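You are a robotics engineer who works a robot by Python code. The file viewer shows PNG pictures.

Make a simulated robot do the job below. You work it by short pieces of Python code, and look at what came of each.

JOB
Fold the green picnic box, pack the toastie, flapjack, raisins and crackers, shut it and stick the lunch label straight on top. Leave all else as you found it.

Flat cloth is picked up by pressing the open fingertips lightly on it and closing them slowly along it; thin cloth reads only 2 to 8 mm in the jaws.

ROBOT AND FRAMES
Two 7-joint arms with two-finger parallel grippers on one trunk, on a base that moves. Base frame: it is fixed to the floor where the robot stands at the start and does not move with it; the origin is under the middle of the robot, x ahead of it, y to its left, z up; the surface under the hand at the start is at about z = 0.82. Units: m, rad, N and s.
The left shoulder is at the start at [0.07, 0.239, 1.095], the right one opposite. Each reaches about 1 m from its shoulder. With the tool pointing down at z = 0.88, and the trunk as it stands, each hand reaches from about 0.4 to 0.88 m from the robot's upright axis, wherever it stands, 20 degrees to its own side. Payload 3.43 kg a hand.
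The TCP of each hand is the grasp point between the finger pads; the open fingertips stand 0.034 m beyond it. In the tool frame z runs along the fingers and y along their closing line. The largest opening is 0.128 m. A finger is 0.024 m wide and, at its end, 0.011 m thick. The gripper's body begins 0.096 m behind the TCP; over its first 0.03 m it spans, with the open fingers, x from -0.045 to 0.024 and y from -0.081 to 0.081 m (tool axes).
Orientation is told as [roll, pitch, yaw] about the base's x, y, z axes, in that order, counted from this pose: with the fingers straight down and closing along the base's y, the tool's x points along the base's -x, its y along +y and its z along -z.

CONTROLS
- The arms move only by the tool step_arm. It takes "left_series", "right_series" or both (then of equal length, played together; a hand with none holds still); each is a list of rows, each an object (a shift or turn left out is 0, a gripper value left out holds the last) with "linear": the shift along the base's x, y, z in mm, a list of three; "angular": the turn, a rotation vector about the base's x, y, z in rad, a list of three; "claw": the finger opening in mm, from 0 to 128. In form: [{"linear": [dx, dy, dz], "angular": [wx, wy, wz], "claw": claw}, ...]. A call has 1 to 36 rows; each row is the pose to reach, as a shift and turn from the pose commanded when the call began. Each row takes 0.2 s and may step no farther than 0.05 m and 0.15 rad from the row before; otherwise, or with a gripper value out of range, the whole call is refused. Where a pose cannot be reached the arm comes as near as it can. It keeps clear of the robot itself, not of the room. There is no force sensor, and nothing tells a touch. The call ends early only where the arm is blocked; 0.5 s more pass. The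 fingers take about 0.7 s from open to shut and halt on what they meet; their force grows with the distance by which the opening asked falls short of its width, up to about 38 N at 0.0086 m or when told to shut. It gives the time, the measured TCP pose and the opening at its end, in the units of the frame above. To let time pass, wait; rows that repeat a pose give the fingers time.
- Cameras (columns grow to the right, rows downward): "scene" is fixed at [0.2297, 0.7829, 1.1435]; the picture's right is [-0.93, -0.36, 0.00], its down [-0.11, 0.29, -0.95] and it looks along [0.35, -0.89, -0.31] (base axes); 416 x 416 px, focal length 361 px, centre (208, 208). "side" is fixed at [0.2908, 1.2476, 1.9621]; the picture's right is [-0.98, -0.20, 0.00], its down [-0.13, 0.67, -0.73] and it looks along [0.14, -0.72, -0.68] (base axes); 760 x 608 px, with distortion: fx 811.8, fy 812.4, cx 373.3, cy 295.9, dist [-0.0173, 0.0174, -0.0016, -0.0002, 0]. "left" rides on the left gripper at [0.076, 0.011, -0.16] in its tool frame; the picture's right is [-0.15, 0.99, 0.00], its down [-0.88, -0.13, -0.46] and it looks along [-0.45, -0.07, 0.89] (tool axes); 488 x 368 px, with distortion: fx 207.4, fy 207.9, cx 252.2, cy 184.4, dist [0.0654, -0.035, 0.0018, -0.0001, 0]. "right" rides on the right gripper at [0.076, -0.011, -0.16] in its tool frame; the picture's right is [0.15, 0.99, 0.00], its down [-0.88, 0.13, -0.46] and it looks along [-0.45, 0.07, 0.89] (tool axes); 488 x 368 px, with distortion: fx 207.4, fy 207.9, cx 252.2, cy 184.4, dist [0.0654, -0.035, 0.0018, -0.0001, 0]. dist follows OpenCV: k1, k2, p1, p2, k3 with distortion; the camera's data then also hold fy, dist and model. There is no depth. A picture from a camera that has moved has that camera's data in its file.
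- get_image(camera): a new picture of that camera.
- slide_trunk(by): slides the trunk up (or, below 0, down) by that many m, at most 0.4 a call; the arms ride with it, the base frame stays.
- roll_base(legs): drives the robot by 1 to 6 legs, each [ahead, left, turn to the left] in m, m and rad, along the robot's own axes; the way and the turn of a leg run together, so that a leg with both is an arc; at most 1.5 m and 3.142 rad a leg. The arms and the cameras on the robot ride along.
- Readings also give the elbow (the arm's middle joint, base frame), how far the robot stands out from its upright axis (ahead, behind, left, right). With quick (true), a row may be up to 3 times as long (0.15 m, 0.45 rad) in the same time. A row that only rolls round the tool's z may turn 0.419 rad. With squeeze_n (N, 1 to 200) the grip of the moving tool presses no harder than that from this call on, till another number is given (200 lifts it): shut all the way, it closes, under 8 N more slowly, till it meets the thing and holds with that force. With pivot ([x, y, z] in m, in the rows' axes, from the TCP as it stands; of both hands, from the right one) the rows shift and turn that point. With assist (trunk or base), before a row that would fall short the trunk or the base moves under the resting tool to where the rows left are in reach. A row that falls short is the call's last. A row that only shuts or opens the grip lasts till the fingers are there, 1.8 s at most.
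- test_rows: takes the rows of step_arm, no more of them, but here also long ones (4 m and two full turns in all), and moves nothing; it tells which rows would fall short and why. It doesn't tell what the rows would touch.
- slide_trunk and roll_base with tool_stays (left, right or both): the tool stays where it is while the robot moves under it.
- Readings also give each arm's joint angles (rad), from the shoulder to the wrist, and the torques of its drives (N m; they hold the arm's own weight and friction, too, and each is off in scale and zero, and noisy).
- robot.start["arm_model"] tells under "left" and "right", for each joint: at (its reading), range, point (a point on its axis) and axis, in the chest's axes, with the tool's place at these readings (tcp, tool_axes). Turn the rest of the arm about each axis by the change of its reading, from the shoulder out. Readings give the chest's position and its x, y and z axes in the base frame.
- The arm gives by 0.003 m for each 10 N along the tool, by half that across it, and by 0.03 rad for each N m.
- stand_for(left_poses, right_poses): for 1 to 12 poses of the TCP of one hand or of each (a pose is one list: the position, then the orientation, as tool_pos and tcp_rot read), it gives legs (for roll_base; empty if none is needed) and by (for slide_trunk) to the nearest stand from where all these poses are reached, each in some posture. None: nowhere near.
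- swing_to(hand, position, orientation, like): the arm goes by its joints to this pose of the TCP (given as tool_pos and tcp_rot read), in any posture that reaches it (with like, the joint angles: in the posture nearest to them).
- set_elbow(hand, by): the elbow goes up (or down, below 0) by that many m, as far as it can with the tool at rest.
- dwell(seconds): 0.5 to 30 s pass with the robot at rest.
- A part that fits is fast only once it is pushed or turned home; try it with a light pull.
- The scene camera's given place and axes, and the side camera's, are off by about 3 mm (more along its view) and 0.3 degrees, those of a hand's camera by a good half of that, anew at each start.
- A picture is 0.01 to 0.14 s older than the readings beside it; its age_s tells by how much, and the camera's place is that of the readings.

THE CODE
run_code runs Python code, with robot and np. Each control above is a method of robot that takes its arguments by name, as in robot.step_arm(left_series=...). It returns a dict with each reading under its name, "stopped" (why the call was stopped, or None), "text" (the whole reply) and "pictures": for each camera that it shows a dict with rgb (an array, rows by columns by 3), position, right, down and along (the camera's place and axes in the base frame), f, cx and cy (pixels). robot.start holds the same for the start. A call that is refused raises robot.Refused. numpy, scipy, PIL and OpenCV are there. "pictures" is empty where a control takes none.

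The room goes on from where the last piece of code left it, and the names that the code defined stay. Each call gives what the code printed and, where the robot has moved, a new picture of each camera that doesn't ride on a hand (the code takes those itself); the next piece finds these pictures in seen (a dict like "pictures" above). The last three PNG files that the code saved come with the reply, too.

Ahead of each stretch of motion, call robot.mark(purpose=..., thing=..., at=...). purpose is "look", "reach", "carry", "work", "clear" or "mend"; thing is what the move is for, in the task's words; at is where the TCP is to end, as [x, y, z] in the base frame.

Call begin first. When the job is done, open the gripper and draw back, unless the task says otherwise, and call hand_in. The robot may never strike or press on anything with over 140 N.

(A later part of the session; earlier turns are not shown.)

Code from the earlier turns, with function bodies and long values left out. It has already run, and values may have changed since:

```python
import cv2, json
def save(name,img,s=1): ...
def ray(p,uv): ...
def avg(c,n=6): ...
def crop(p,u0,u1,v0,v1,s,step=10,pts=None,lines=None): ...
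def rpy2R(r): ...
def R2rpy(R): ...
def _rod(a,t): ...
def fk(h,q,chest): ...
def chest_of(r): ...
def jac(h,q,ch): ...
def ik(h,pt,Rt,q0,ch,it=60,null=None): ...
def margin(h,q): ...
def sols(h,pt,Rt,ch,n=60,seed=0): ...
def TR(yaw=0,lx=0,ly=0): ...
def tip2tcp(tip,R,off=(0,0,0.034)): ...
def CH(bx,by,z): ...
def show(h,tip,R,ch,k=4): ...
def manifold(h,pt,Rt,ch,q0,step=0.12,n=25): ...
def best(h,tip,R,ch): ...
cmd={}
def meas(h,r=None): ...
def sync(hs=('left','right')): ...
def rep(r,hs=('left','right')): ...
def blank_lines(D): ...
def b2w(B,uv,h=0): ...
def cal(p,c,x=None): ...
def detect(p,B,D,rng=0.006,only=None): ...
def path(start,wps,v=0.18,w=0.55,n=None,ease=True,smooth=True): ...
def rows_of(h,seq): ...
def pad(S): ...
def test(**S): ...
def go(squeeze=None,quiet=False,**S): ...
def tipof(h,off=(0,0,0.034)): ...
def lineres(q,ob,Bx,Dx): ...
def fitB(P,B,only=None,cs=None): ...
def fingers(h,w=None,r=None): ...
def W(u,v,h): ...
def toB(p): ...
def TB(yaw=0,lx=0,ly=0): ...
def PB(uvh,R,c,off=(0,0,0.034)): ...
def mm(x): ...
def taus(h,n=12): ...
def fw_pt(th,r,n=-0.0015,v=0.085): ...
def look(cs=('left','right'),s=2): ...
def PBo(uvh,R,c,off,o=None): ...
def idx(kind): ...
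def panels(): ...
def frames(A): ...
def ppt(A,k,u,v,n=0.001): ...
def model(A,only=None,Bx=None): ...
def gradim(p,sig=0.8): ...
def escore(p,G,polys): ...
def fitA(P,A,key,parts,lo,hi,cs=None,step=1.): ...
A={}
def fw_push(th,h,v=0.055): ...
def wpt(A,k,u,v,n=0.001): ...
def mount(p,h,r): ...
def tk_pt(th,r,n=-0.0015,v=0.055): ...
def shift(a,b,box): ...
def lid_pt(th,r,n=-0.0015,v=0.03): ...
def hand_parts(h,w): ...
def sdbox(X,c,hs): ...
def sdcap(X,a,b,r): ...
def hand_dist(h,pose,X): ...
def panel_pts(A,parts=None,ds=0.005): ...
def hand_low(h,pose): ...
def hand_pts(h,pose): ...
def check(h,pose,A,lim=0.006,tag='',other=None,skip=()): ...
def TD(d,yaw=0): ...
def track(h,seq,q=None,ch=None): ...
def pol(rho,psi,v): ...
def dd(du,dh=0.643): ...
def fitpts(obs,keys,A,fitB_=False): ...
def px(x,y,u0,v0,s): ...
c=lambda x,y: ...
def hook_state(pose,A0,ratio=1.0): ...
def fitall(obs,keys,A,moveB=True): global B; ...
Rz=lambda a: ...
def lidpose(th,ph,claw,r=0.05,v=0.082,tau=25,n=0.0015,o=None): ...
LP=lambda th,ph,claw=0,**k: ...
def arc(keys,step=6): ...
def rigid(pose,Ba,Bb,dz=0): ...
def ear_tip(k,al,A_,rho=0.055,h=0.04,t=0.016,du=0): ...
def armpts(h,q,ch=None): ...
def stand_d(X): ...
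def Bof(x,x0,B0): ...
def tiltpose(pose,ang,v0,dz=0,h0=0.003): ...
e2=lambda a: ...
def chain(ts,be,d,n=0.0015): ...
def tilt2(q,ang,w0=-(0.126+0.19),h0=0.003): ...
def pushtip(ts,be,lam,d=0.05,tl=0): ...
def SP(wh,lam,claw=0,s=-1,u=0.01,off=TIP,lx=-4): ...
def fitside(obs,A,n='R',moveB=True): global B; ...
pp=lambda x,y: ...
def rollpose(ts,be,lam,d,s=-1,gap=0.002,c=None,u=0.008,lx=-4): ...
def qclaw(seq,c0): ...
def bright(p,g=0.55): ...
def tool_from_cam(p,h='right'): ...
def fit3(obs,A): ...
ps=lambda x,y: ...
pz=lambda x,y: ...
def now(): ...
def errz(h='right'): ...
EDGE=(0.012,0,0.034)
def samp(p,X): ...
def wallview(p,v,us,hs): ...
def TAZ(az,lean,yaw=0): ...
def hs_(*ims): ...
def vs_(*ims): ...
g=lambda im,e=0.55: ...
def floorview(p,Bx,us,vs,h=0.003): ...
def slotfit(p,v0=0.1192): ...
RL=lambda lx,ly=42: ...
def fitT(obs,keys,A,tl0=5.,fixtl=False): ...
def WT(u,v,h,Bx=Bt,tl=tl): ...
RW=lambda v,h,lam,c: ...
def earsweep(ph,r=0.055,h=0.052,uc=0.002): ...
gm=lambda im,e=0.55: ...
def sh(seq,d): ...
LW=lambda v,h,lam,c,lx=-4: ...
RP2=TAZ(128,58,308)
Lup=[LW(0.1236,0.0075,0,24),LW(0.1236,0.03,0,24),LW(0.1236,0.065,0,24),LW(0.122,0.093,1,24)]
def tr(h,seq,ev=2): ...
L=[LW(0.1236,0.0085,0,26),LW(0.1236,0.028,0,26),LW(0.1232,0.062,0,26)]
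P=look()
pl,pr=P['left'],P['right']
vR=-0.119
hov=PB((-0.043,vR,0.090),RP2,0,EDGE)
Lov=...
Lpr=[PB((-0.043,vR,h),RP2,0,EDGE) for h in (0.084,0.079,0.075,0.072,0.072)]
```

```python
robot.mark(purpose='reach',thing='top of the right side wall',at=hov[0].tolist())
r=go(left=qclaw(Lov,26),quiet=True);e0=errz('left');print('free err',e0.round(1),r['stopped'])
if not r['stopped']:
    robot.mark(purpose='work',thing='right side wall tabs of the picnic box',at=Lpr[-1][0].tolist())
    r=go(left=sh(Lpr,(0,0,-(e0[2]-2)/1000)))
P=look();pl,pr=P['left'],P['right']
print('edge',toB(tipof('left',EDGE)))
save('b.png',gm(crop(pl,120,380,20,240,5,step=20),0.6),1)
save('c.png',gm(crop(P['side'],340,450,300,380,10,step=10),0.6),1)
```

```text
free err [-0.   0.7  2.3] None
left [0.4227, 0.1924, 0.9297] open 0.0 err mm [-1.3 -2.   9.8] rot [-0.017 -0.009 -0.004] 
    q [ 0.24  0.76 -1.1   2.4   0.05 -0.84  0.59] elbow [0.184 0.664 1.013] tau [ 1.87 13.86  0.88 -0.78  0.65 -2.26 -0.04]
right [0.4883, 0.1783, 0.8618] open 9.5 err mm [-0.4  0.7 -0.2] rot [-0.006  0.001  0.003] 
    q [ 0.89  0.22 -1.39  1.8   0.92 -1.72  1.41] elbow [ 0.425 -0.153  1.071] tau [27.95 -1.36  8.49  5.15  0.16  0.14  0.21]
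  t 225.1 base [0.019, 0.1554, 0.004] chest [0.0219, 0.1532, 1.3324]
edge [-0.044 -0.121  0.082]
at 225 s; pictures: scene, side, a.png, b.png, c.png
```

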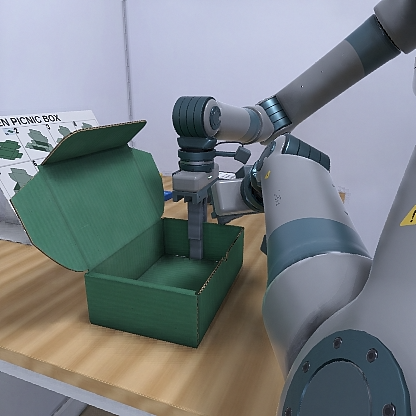

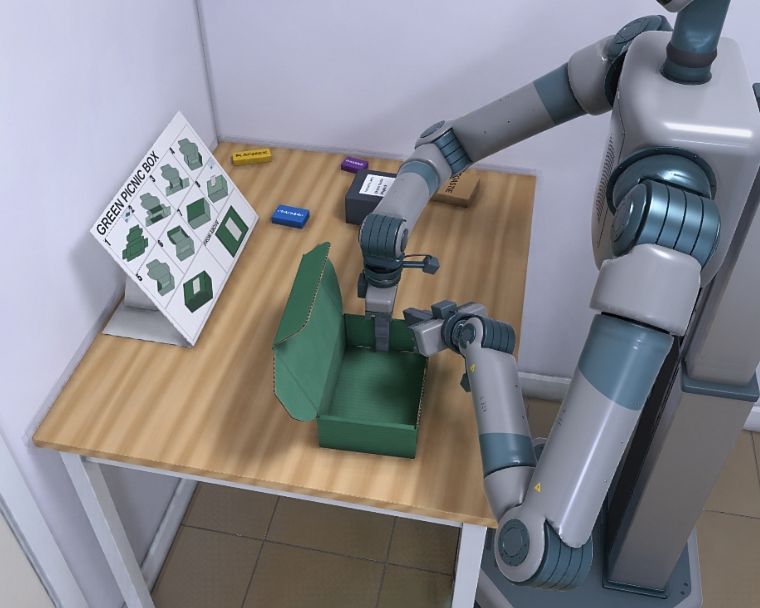

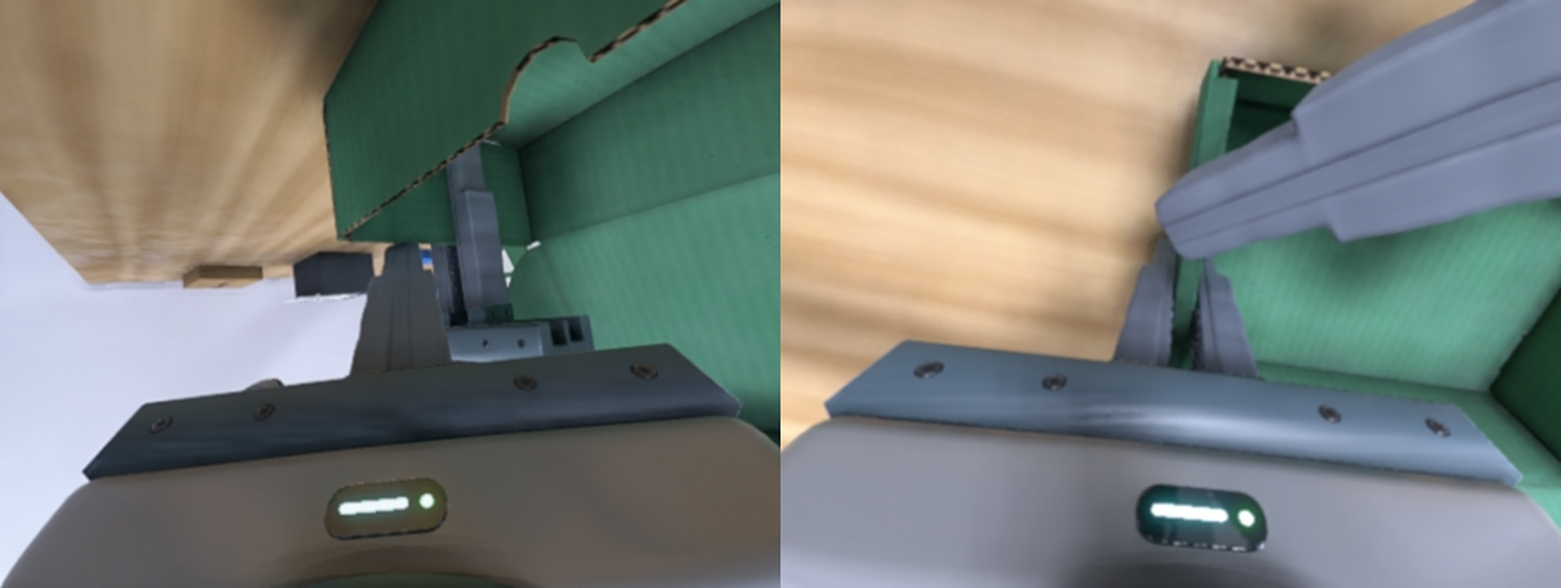

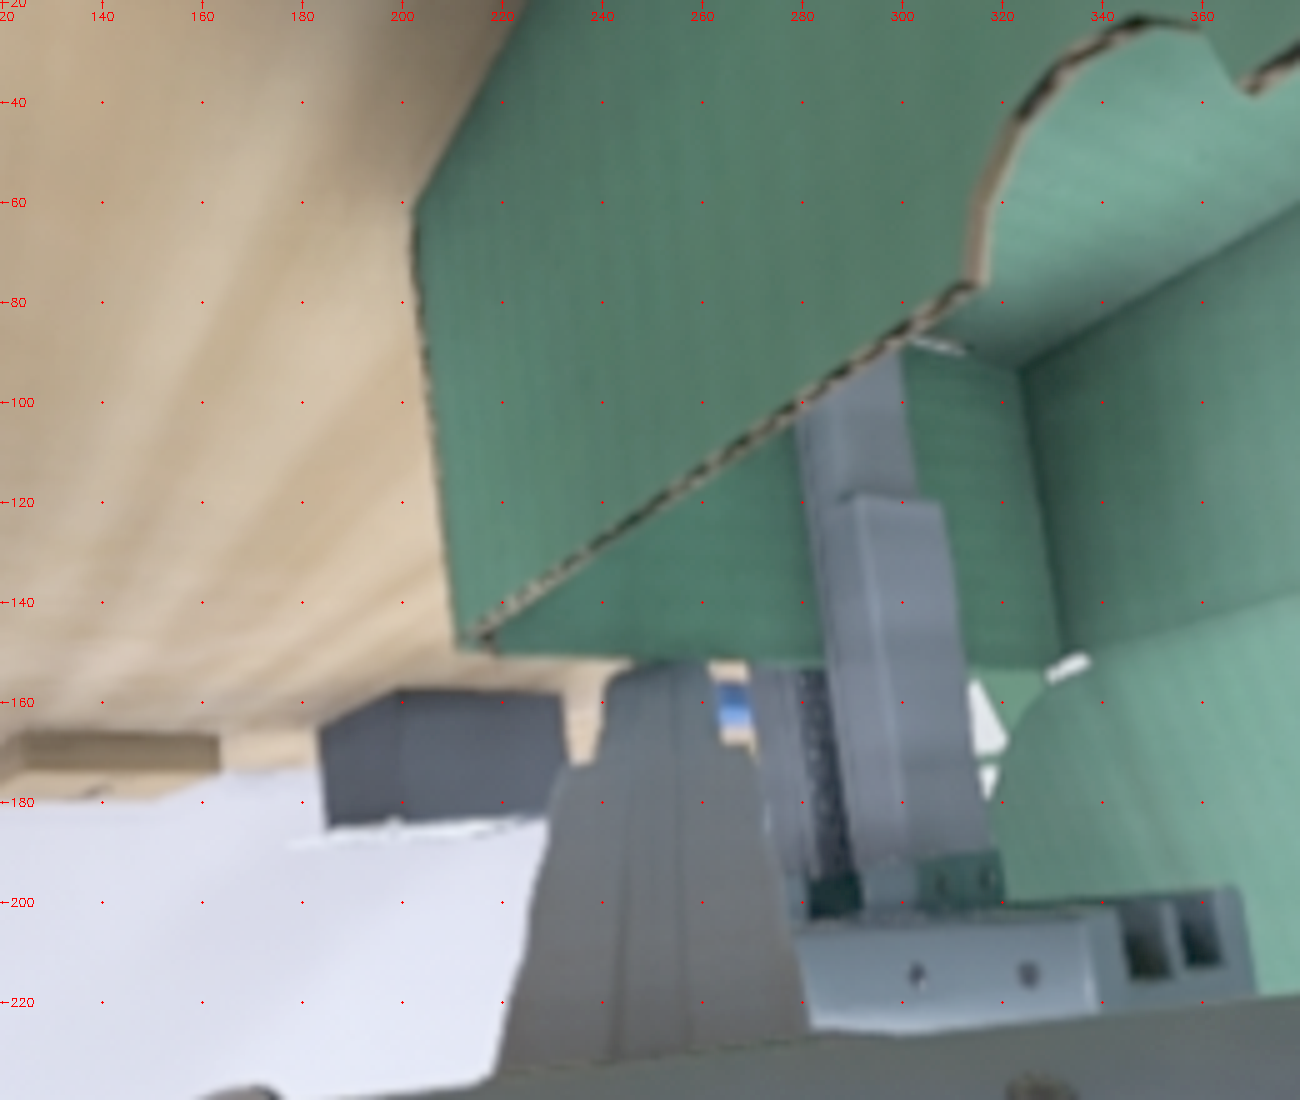

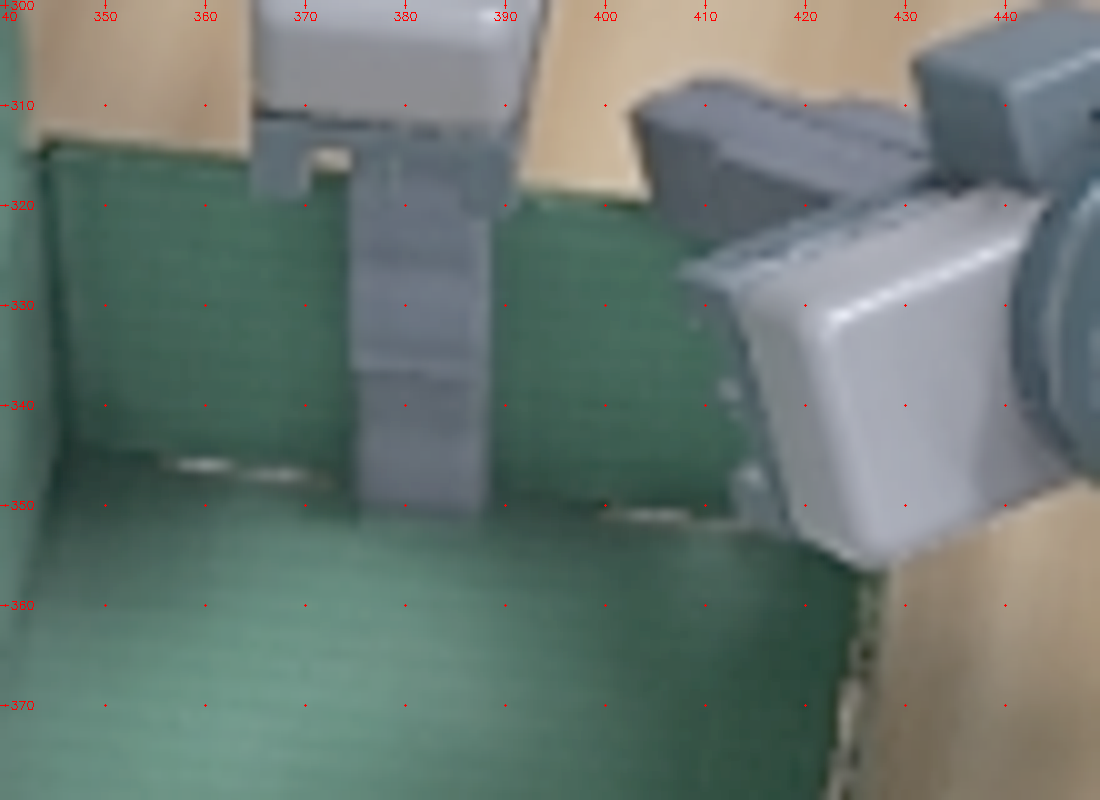

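```python
L16=cal(avg('left',10),'left');R16=cal(avg('right',10),'right');S16=cal(avg('side',10),'side');C16=cal(avg('scene',10),'scene')
save('a.png',np.hstack([gm(crop(L16,290,335,72,108,20,step=10),0.6),gm(crop(L16,200,245,130,166,20,step=10),0.6)]),1)
save('b.png',np.hstack([gm(crop(C16,160,225,240,275,14,step=10),0.6),gm(crop(R16,255,300,25,60,14,step=10),0.6)]),1)
print(toB(L16['position']))
for nm,uv in (('ridge front',(219,150.5)),('ridge mid',(270,152.3)),('ridge back',(325,153.3))):
    d=ray(L16,uv) if False else None
# heights of the top edge and of the stripe, on the plane of the inner face
us=np.arange(-0.09,0.09,0.0002);hs=np.arange(0.095,-0.005,-0.0002)
im=gm(wallview(L16,-0.1160,us,hs),0.6).copy()
for h_ in (0.003,0.081,0.084): cv2.line(im,(0,int((0.095-h_)/0.0002)),(900,int((0.095-h_)/0.0002)),(255,255,0),1)
save('c.png',im,1.7)
```

```text
[-0.158  0.046  0.13 ]
at 225 s; pictures: a.png, b.png, c.png
```

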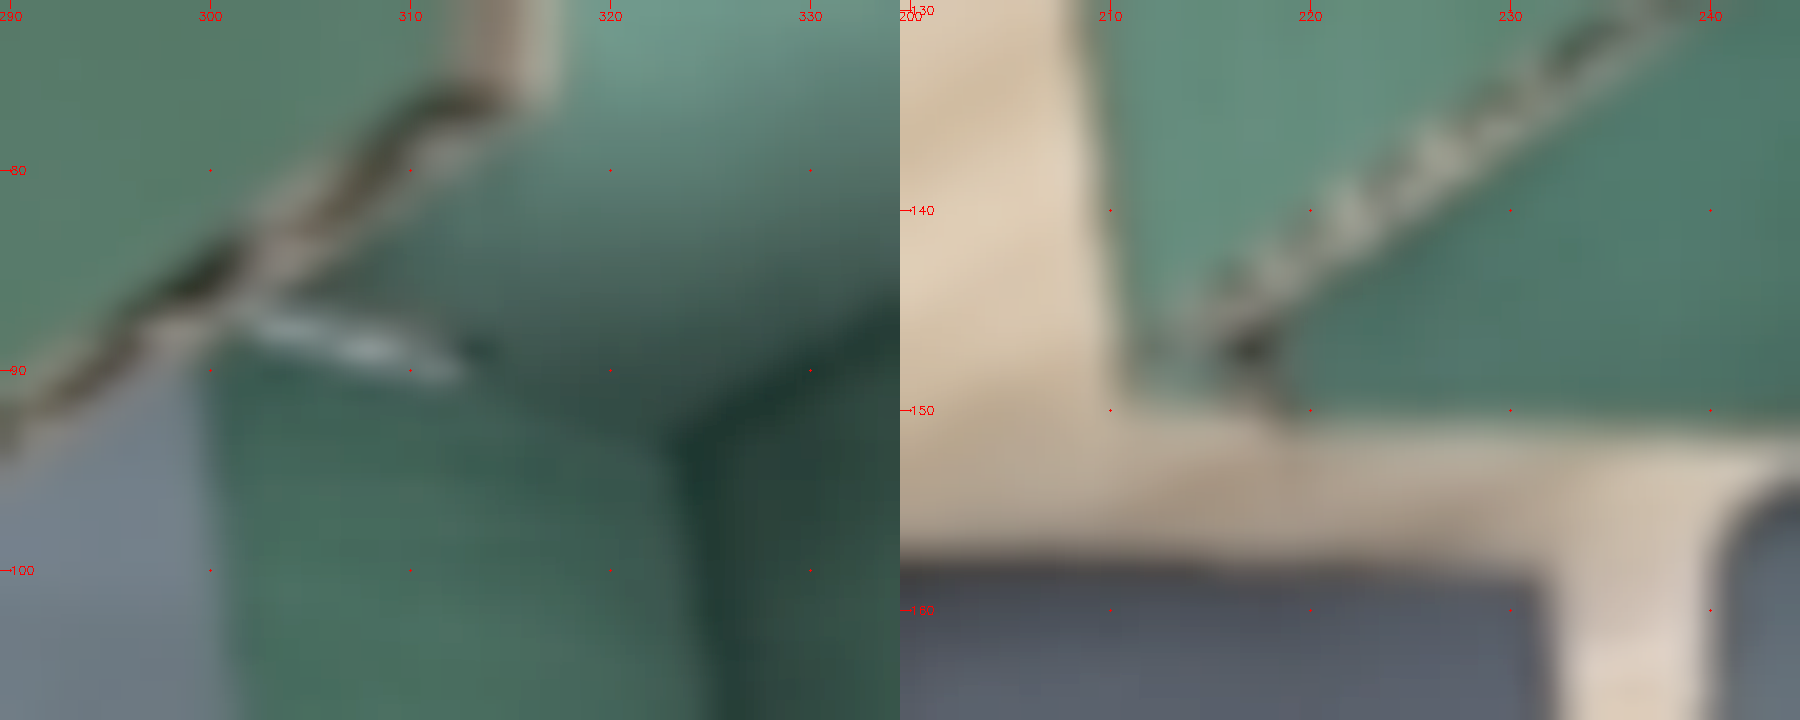

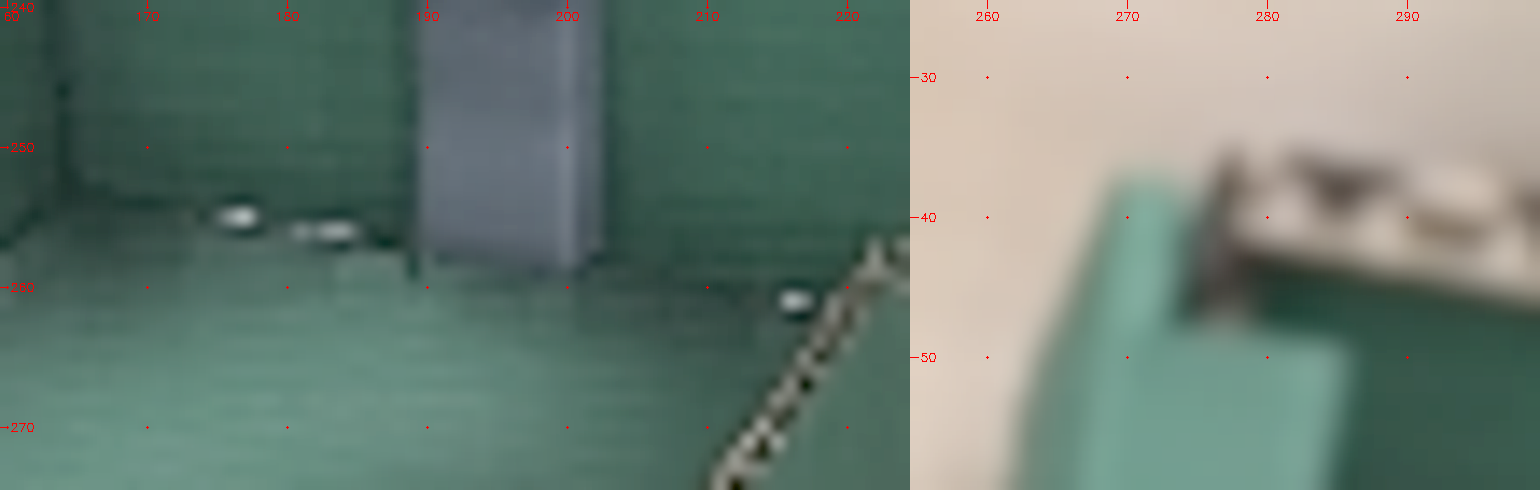

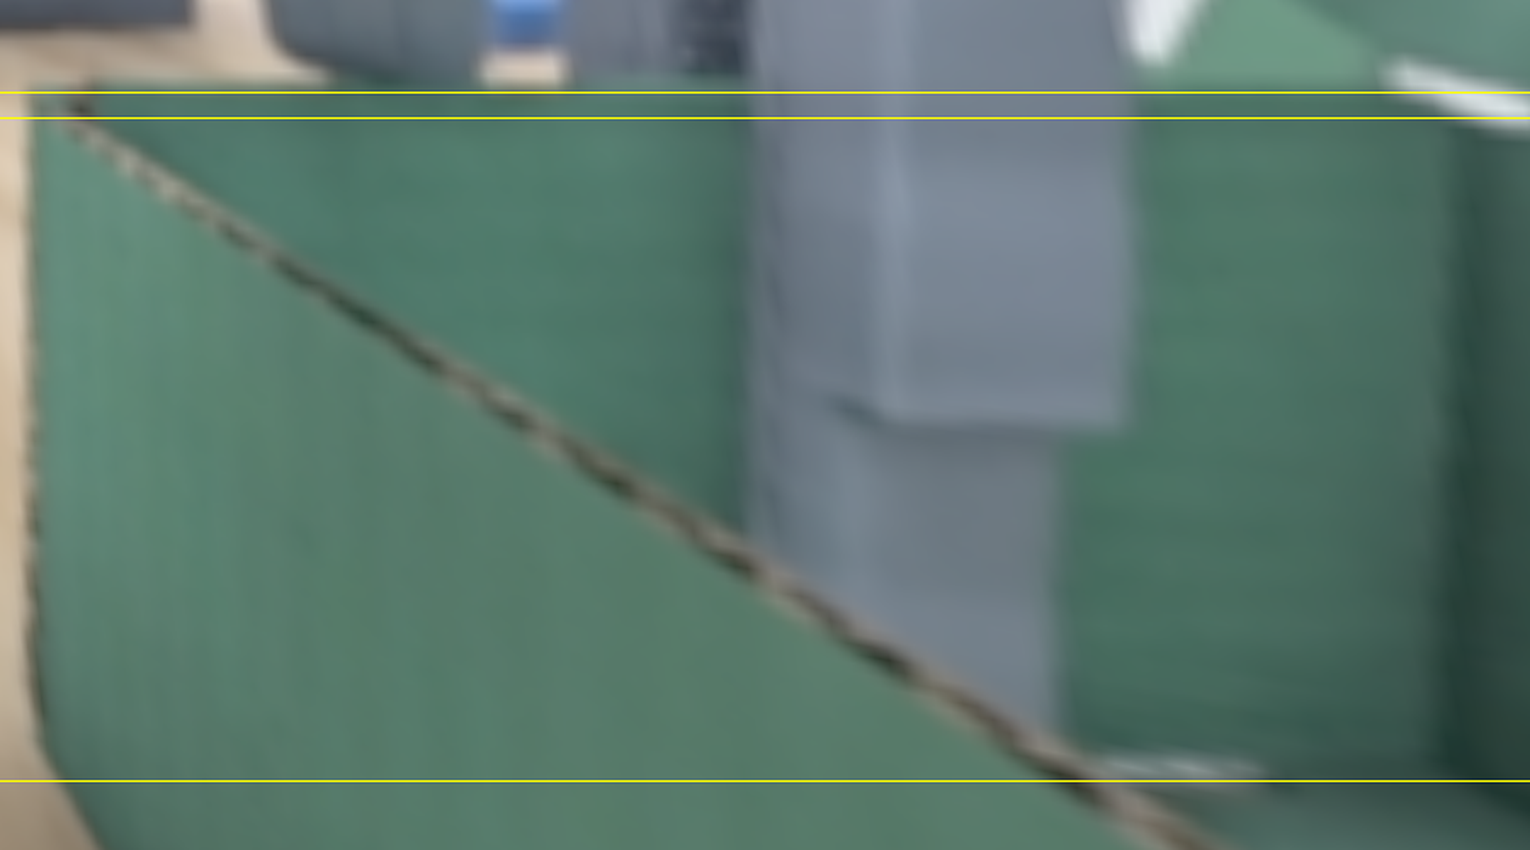

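```python
PL=lambda h,v=-0.119:PB((-0.043,v,h),RP2,0,EDGE)
L=[PL(0.080),PL(0.085),PL(0.085),PL(0.085),PL(0.079),PL(0.074),PL(0.072),PL(0.072)]
ro=RW(-0.1193,0.008,0,13.2)
Rr=[cmd['right'],cmd['right'],ro,ro,ro,ro,ro,ro]
robot.mark(purpose='mend',thing='right side wall tabs of the picnic box',at=L[-1][0].tolist())
r=go(left=L,right=Rr);print('edge',toB(tipof('left',EDGE)))
Sa,La=cal(avg('side',6),'side'),cal(avg('left',6),'left')
rc=RW(-0.1207,0.008,0,9.9)
r=go(right=[rc,rc,rc]);print('edge',toB(tipof('left',EDGE)))
Sb,Lb=cal(avg('side',6),'side'),cal(avg('left',6),'left')
save('a.png',np.vstack([np.hstack([gm(crop(s_,345,420,335,362,14,step=10),0.6),gm(crop(l_,290,335,76,103,14,step=10),0.6)]) for s_,l_ in ((S16,L16),(Sa,La),(Sb,Lb))]),1)
```

```text
left [0.4229, 0.1929, 0.9289] open 0.0 err mm [-1.1 -1.5  8.7] rot [-0.017 -0.009 -0.004] 
    q [ 0.24  0.76 -1.11  2.4   0.04 -0.84  0.59] elbow [0.183 0.667 1.02 ] tau [ 2.59 13.13 -0.32  0.72  0.75 -2.25 -0.16]
right [0.4881, 0.1798, 0.8615] open 13.3 err mm [-0.5  0.5 -0.5] rot [-0.002 -0.005  0.002] 
    q [ 0.89  0.22 -1.39  1.8   0.92 -1.72  1.41] elbow [ 0.421 -0.151  1.069] tau [30.06 -0.35  8.01  4.37  0.02 -0.1   0.16]
  t 227.8 base [0.019, 0.1555, 0.004] chest [0.0219, 0.1534, 1.3329]
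edge [-0.044 -0.121  0.081]
left [0.4229, 0.1928, 0.9288] open 0.0 err mm [-1.1 -1.6  8.6] rot [-0.017 -0.009 -0.004] 
    q [ 0.24  0.76 -1.11  2.4   0.04 -0.84  0.59] elbow [0.183 0.667 1.02 ] tau [ 2.88 13.38 -1.09 -0.03  0.57 -2.3  -0.13]
right [0.4902, 0.1789, 0.862] open 9.1 err mm [1.5 1.  0. ] rot [-0.002 -0.004  0.002] 
    q [ 0.89  0.22 -1.38  1.8   0.92 -1.72  1.41] elbow [ 0.421 -0.15   1.071] tau [27.63  1.1   7.88  6.03  0.18 -0.54  0.32]
  t 228.5 base [0.019, 0.1555, 0.004] chest [0.0223, 0.1537, 1.3328]
edge [-0.044 -0.121  0.081]
at 229 s; pictures: scene, side, a.png
```

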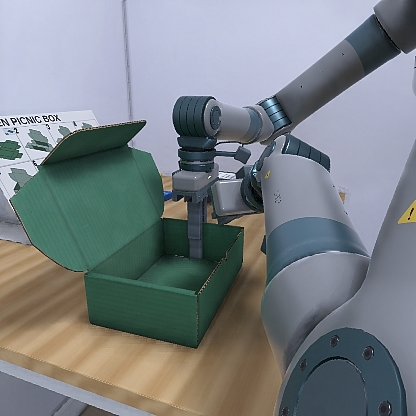

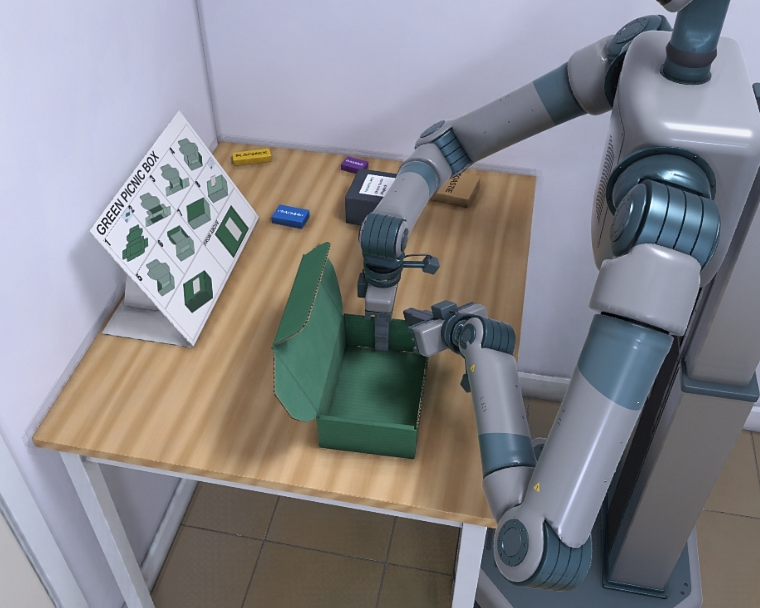

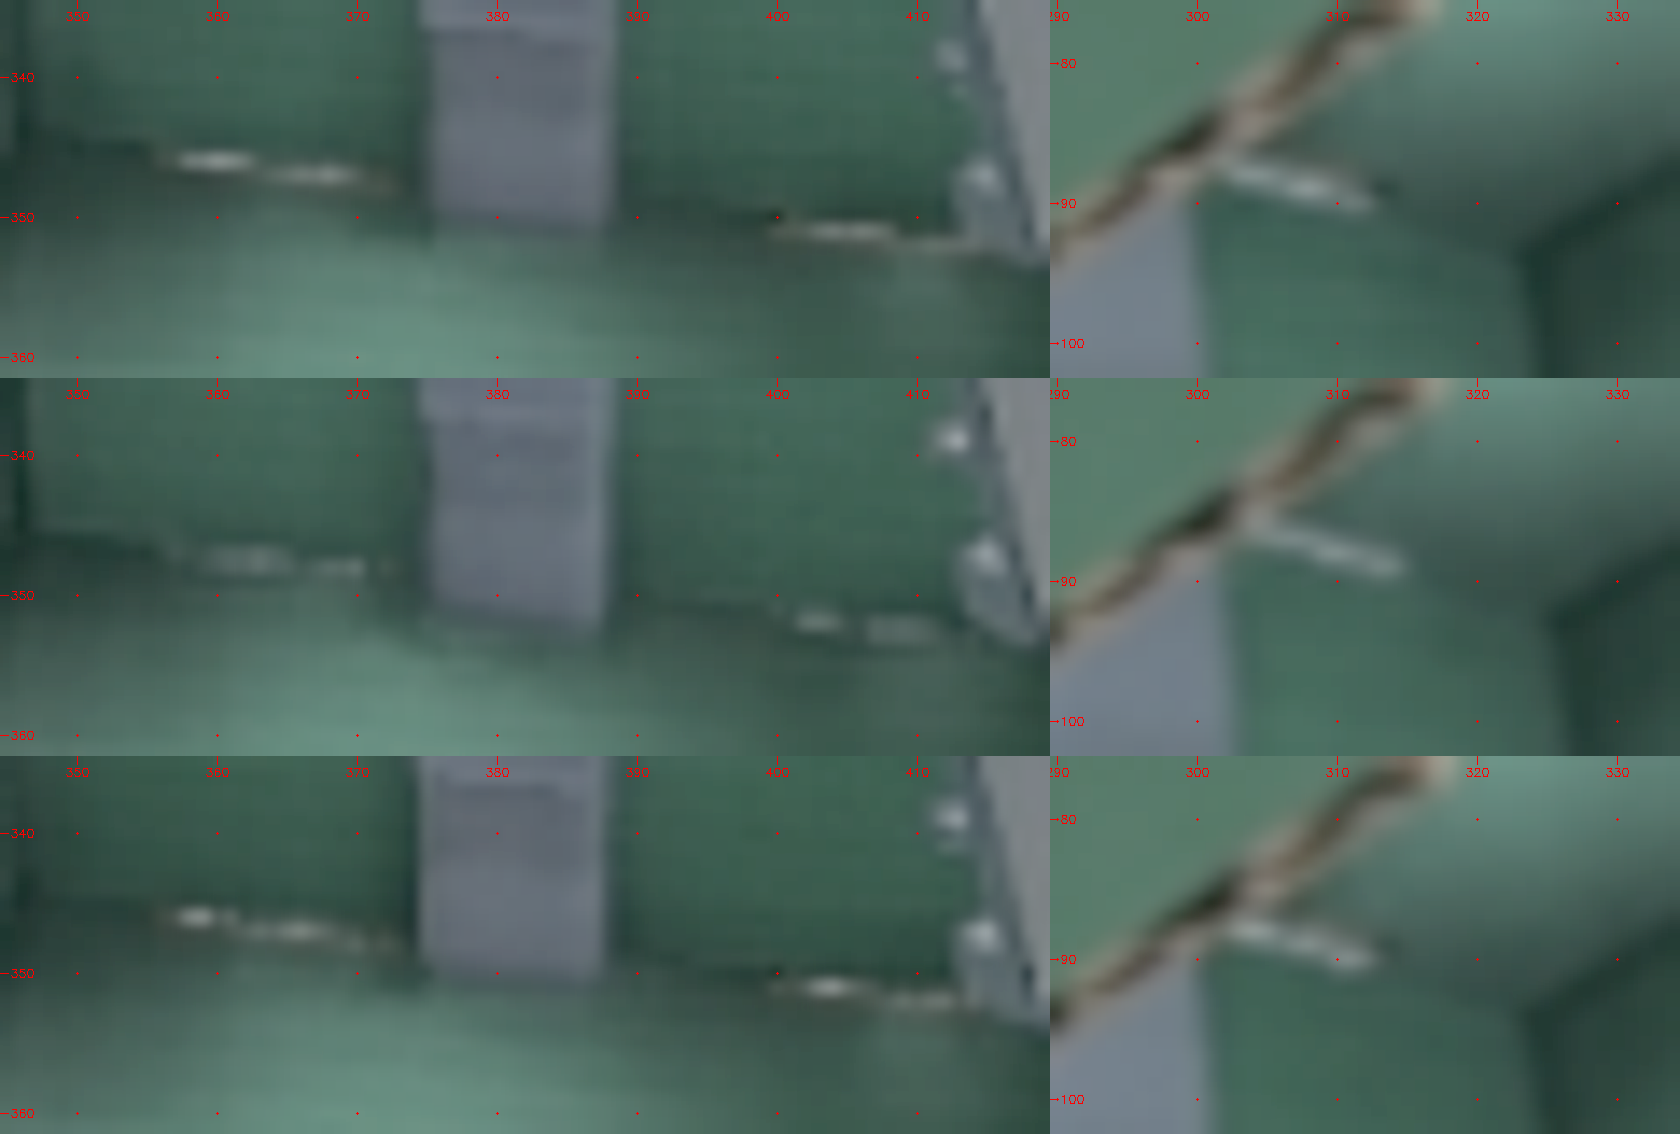

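```python
L=[PL(0.080),PL(0.086,-0.118),PL(0.087,-0.1135),PL(0.083,-0.1135),PL(0.078,-0.1135),PL(0.074,-0.1135),PL(0.072,-0.1135),PL(0.072,-0.1135)]
ro=RW(-0.1193,0.008,0,13.8)
Rr=[cmd['right'],ro,ro,ro,ro,ro,ro,ro]
r=go(left=L,right=Rr);print('edge',toB(tipof('left',EDGE)))
Sa,La=cal(avg('side',6),'side'),cal(avg('left',6),'left')
rc=RW(-0.1205,0.008,0,10.6)
r=go(right=[rc,rc]);print('edge',toB(tipof('left',EDGE)))
Sb,Lb=cal(avg('side',6),'side'),cal(avg('left',6),'left')
save('a.png',np.vstack([np.hstack([gm(crop(s_,345,420,335,362,14,step=10),0.6),gm(crop(l_,290,335,76,103,14,step=10),0.6),gm(crop(l_,225,275,140,167,14,step=10),0.6)]) for s_,l_ in ((S16,L16),(Sa,La),(Sb,Lb))]),1)
```

```text
left [0.4231, 0.2005, 0.9279] open 0.0 err mm [-0.7  0.6  7.7] rot [-0.013 -0.004 -0.005] 
    q [ 0.24  0.78 -1.1   2.4   0.05 -0.83  0.59] elbow [0.183 0.669 1.021] tau [ 3.25 11.05 -1.29  1.41  0.63 -1.33 -0.08]
right [0.4901, 0.1787, 0.8615] open 14.3 err mm [ 1.5 -0.6 -0.5] rot [ 0.    -0.004  0.002] 
    q [ 0.89  0.23 -1.38  1.8   0.92 -1.71  1.41] elbow [ 0.424 -0.152  1.072] tau [27.73 -3.68  7.12  6.12  0.47  0.24  0.31]
  t 230.4 base [0.019, 0.1555, 0.004] chest [0.0218, 0.1543, 1.3332]
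edge [-0.044 -0.113  0.08 ]
left [0.4231, 0.2007, 0.9277] open 0.0 err mm [-0.7  0.8  7.5] rot [-0.013 -0.004  0.002] 
    q [ 0.24  0.78 -1.1   2.4   0.05 -0.83  0.59] elbow [0.183 0.669 1.021] tau [ 4.33 10.24 -1.05  0.93  0.55 -1.39 -0.11]
right [0.4891, 0.1773, 0.8606] open 11.3 err mm [ 0.4 -0.8 -1.4] rot [0.002 0.    0.003] 
    q [ 0.89  0.23 -1.38  1.8   0.92 -1.71  1.4 ] elbow [ 0.42  -0.156  1.067] tau [28.03 -2.82  8.97  6.62  0.11  0.27  0.32]
  t 230.9 base [0.019, 0.1555, 0.004] chest [0.0219, 0.1542, 1.333]
edge [-0.044 -0.113  0.08 ]
at 231 s; pictures: scene, side
```

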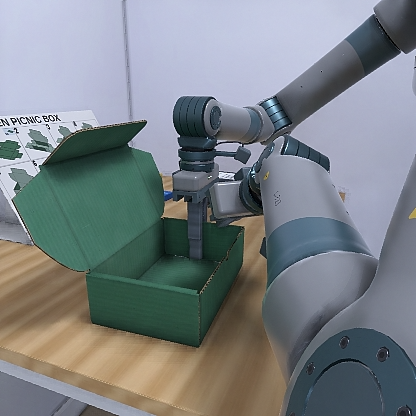

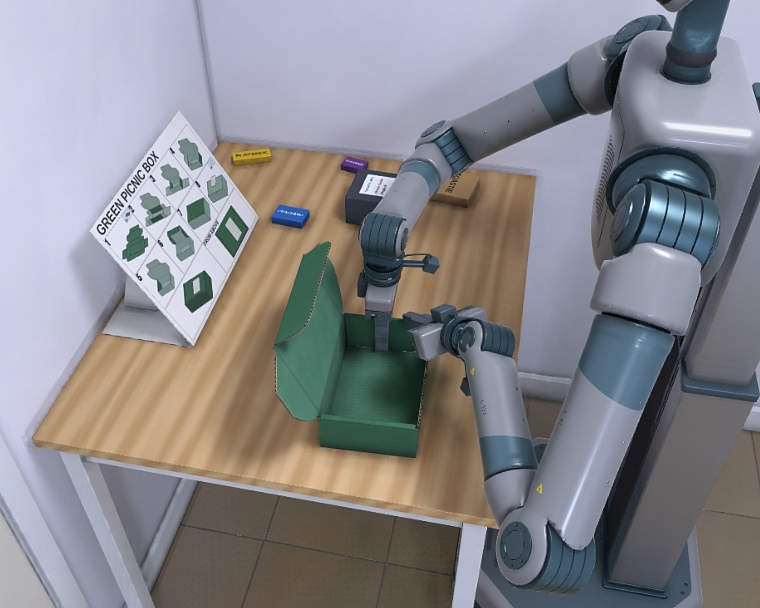

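```python
im=np.vstack([np.hstack([gm(crop(s_,345,420,335,362,10,step=10),0.6),gm(crop(l_,290,335,76,103,10,step=10),0.6),gm(crop(l_,225,275,140,167,10,step=10),0.6)]) for s_,l_ in ((S16,L16),(Sa,La),(Sb,Lb))])
save('a.png',im,1)
Rb=cal(avg('right',6),'right');Cb=cal(avg('scene',8),'scene')
save('b.png',np.hstack([gm(crop(Rb,220,320,20,180,5,step=10),0.6),gm(crop(Cb,160,225,235,285,16,step=10),0.6)]),1)
```

```text
at 231 s; pictures: a.png, b.png
```

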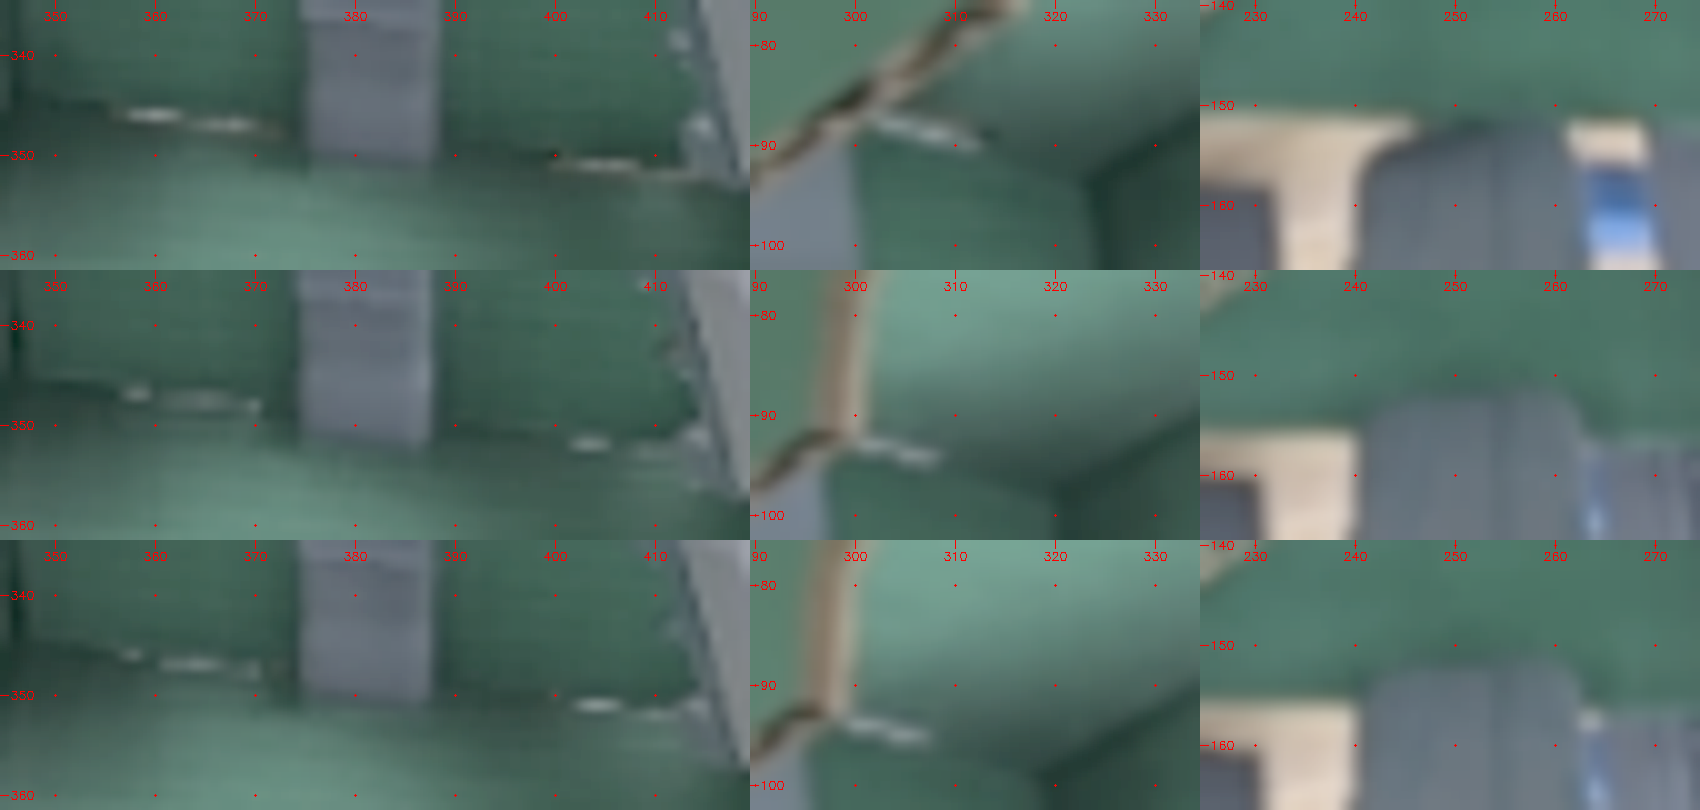

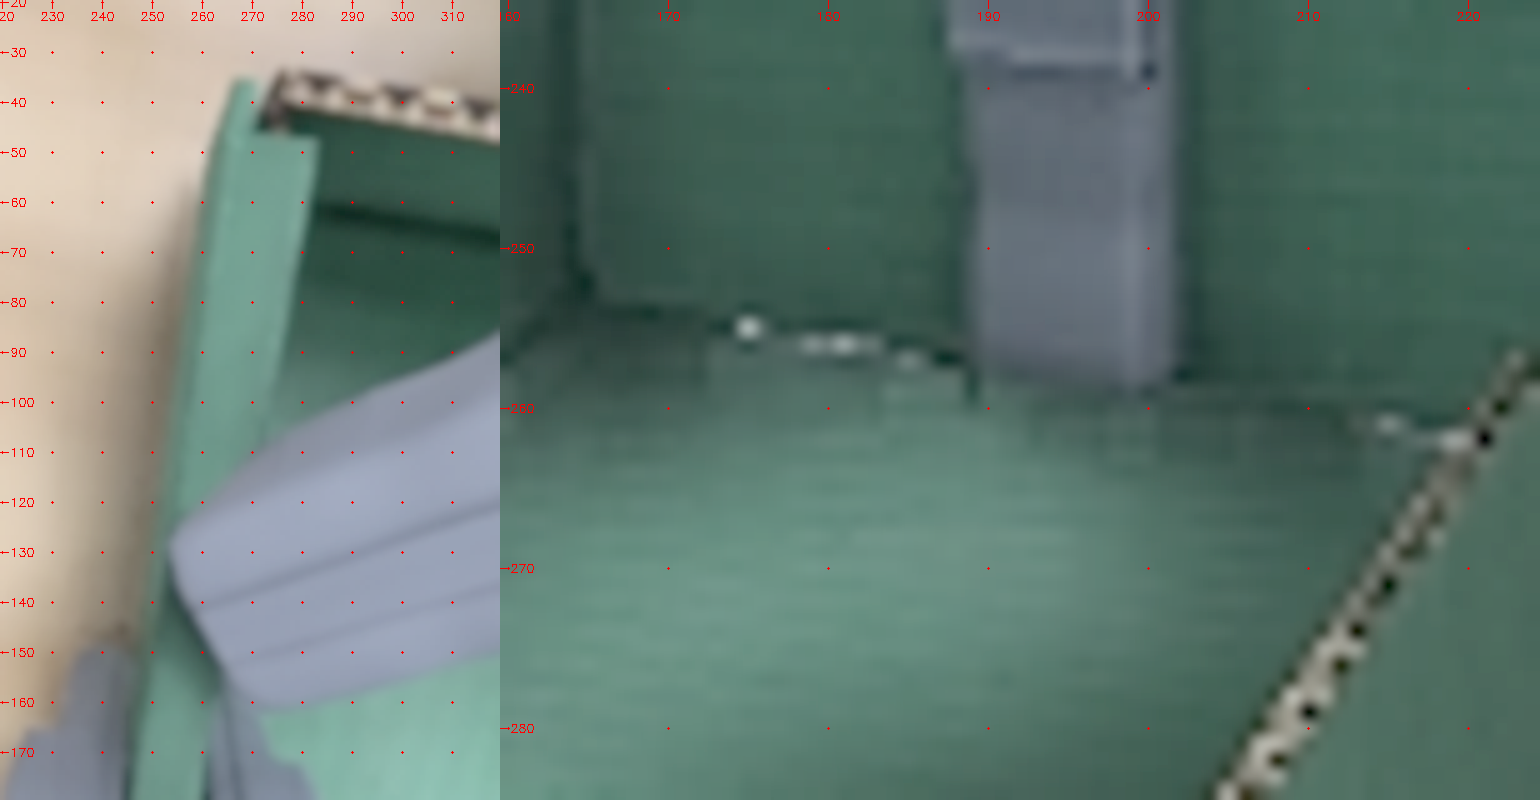

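```python
L=[PL(0.079,-0.1135),PL(0.0855,-0.1145),PL(0.0855,-0.1185),PL(0.080,-0.1185),PL(0.075,-0.118),PL(0.0705,-0.1175),PL(0.0668,-0.117),PL(0.0668,-0.117)]
r=go(left=L);print('edge',toB(tipof('left',EDGE)).round(4).tolist(),toB(tipof('right')).round(4).tolist())
Sc,Lc=cal(avg('side',6),'side'),cal(avg('left',6),'left');Rb=cal(avg('right',6),'right');Cb=cal(avg('scene',8),'scene')
im=np.vstack([np.hstack([gm(crop(s_,345,420,335,362,10,step=10),0.6),gm(crop(l_,290,335,76,103,10,step=10),0.6),gm(crop(l_,225,275,140,167,10,step=10),0.6)]) for s_,l_ in ((S16,L16),(Sb,Lb),(Sc,Lc))])
save('a.png',im,1)
save('b.png',np.hstack([gm(crop(Rb,220,320,20,180,5,step=10),0.6),gm(crop(Cb,160,225,235,285,16,step=10),0.6)]),1)
```

```text
left [0.422, 0.1951, 0.9302] open 0.0 err mm [-2.  -1.3 15.2] rot [-0.021 -0.017 -0.002] 
    q [ 0.23  0.77 -1.1   2.4   0.04 -0.82  0.59] elbow [0.175 0.665 1.017] tau [-2.22 14.37 -4.46 -3.44  1.85 -3.42 -0.04]
right [0.489, 0.1778, 0.861] open 10.5 err mm [ 0.3 -0.3 -1. ] rot [0.    0.    0.003] 
    q [ 0.89  0.23 -1.38  1.8   0.92 -1.71  1.4 ] elbow [ 0.424 -0.155  1.072] tau [26.76 -3.14  7.81  4.45  0.14  0.14  0.35]
  t 232.6 base [0.019, 0.1555, 0.004] chest [0.0209, 0.1537, 1.333]
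edge [-0.0446, -0.1188, 0.0826] [0.0073, -0.1208, 0.007]
at 233 s; pictures: scene, side, a.png, b.png
```

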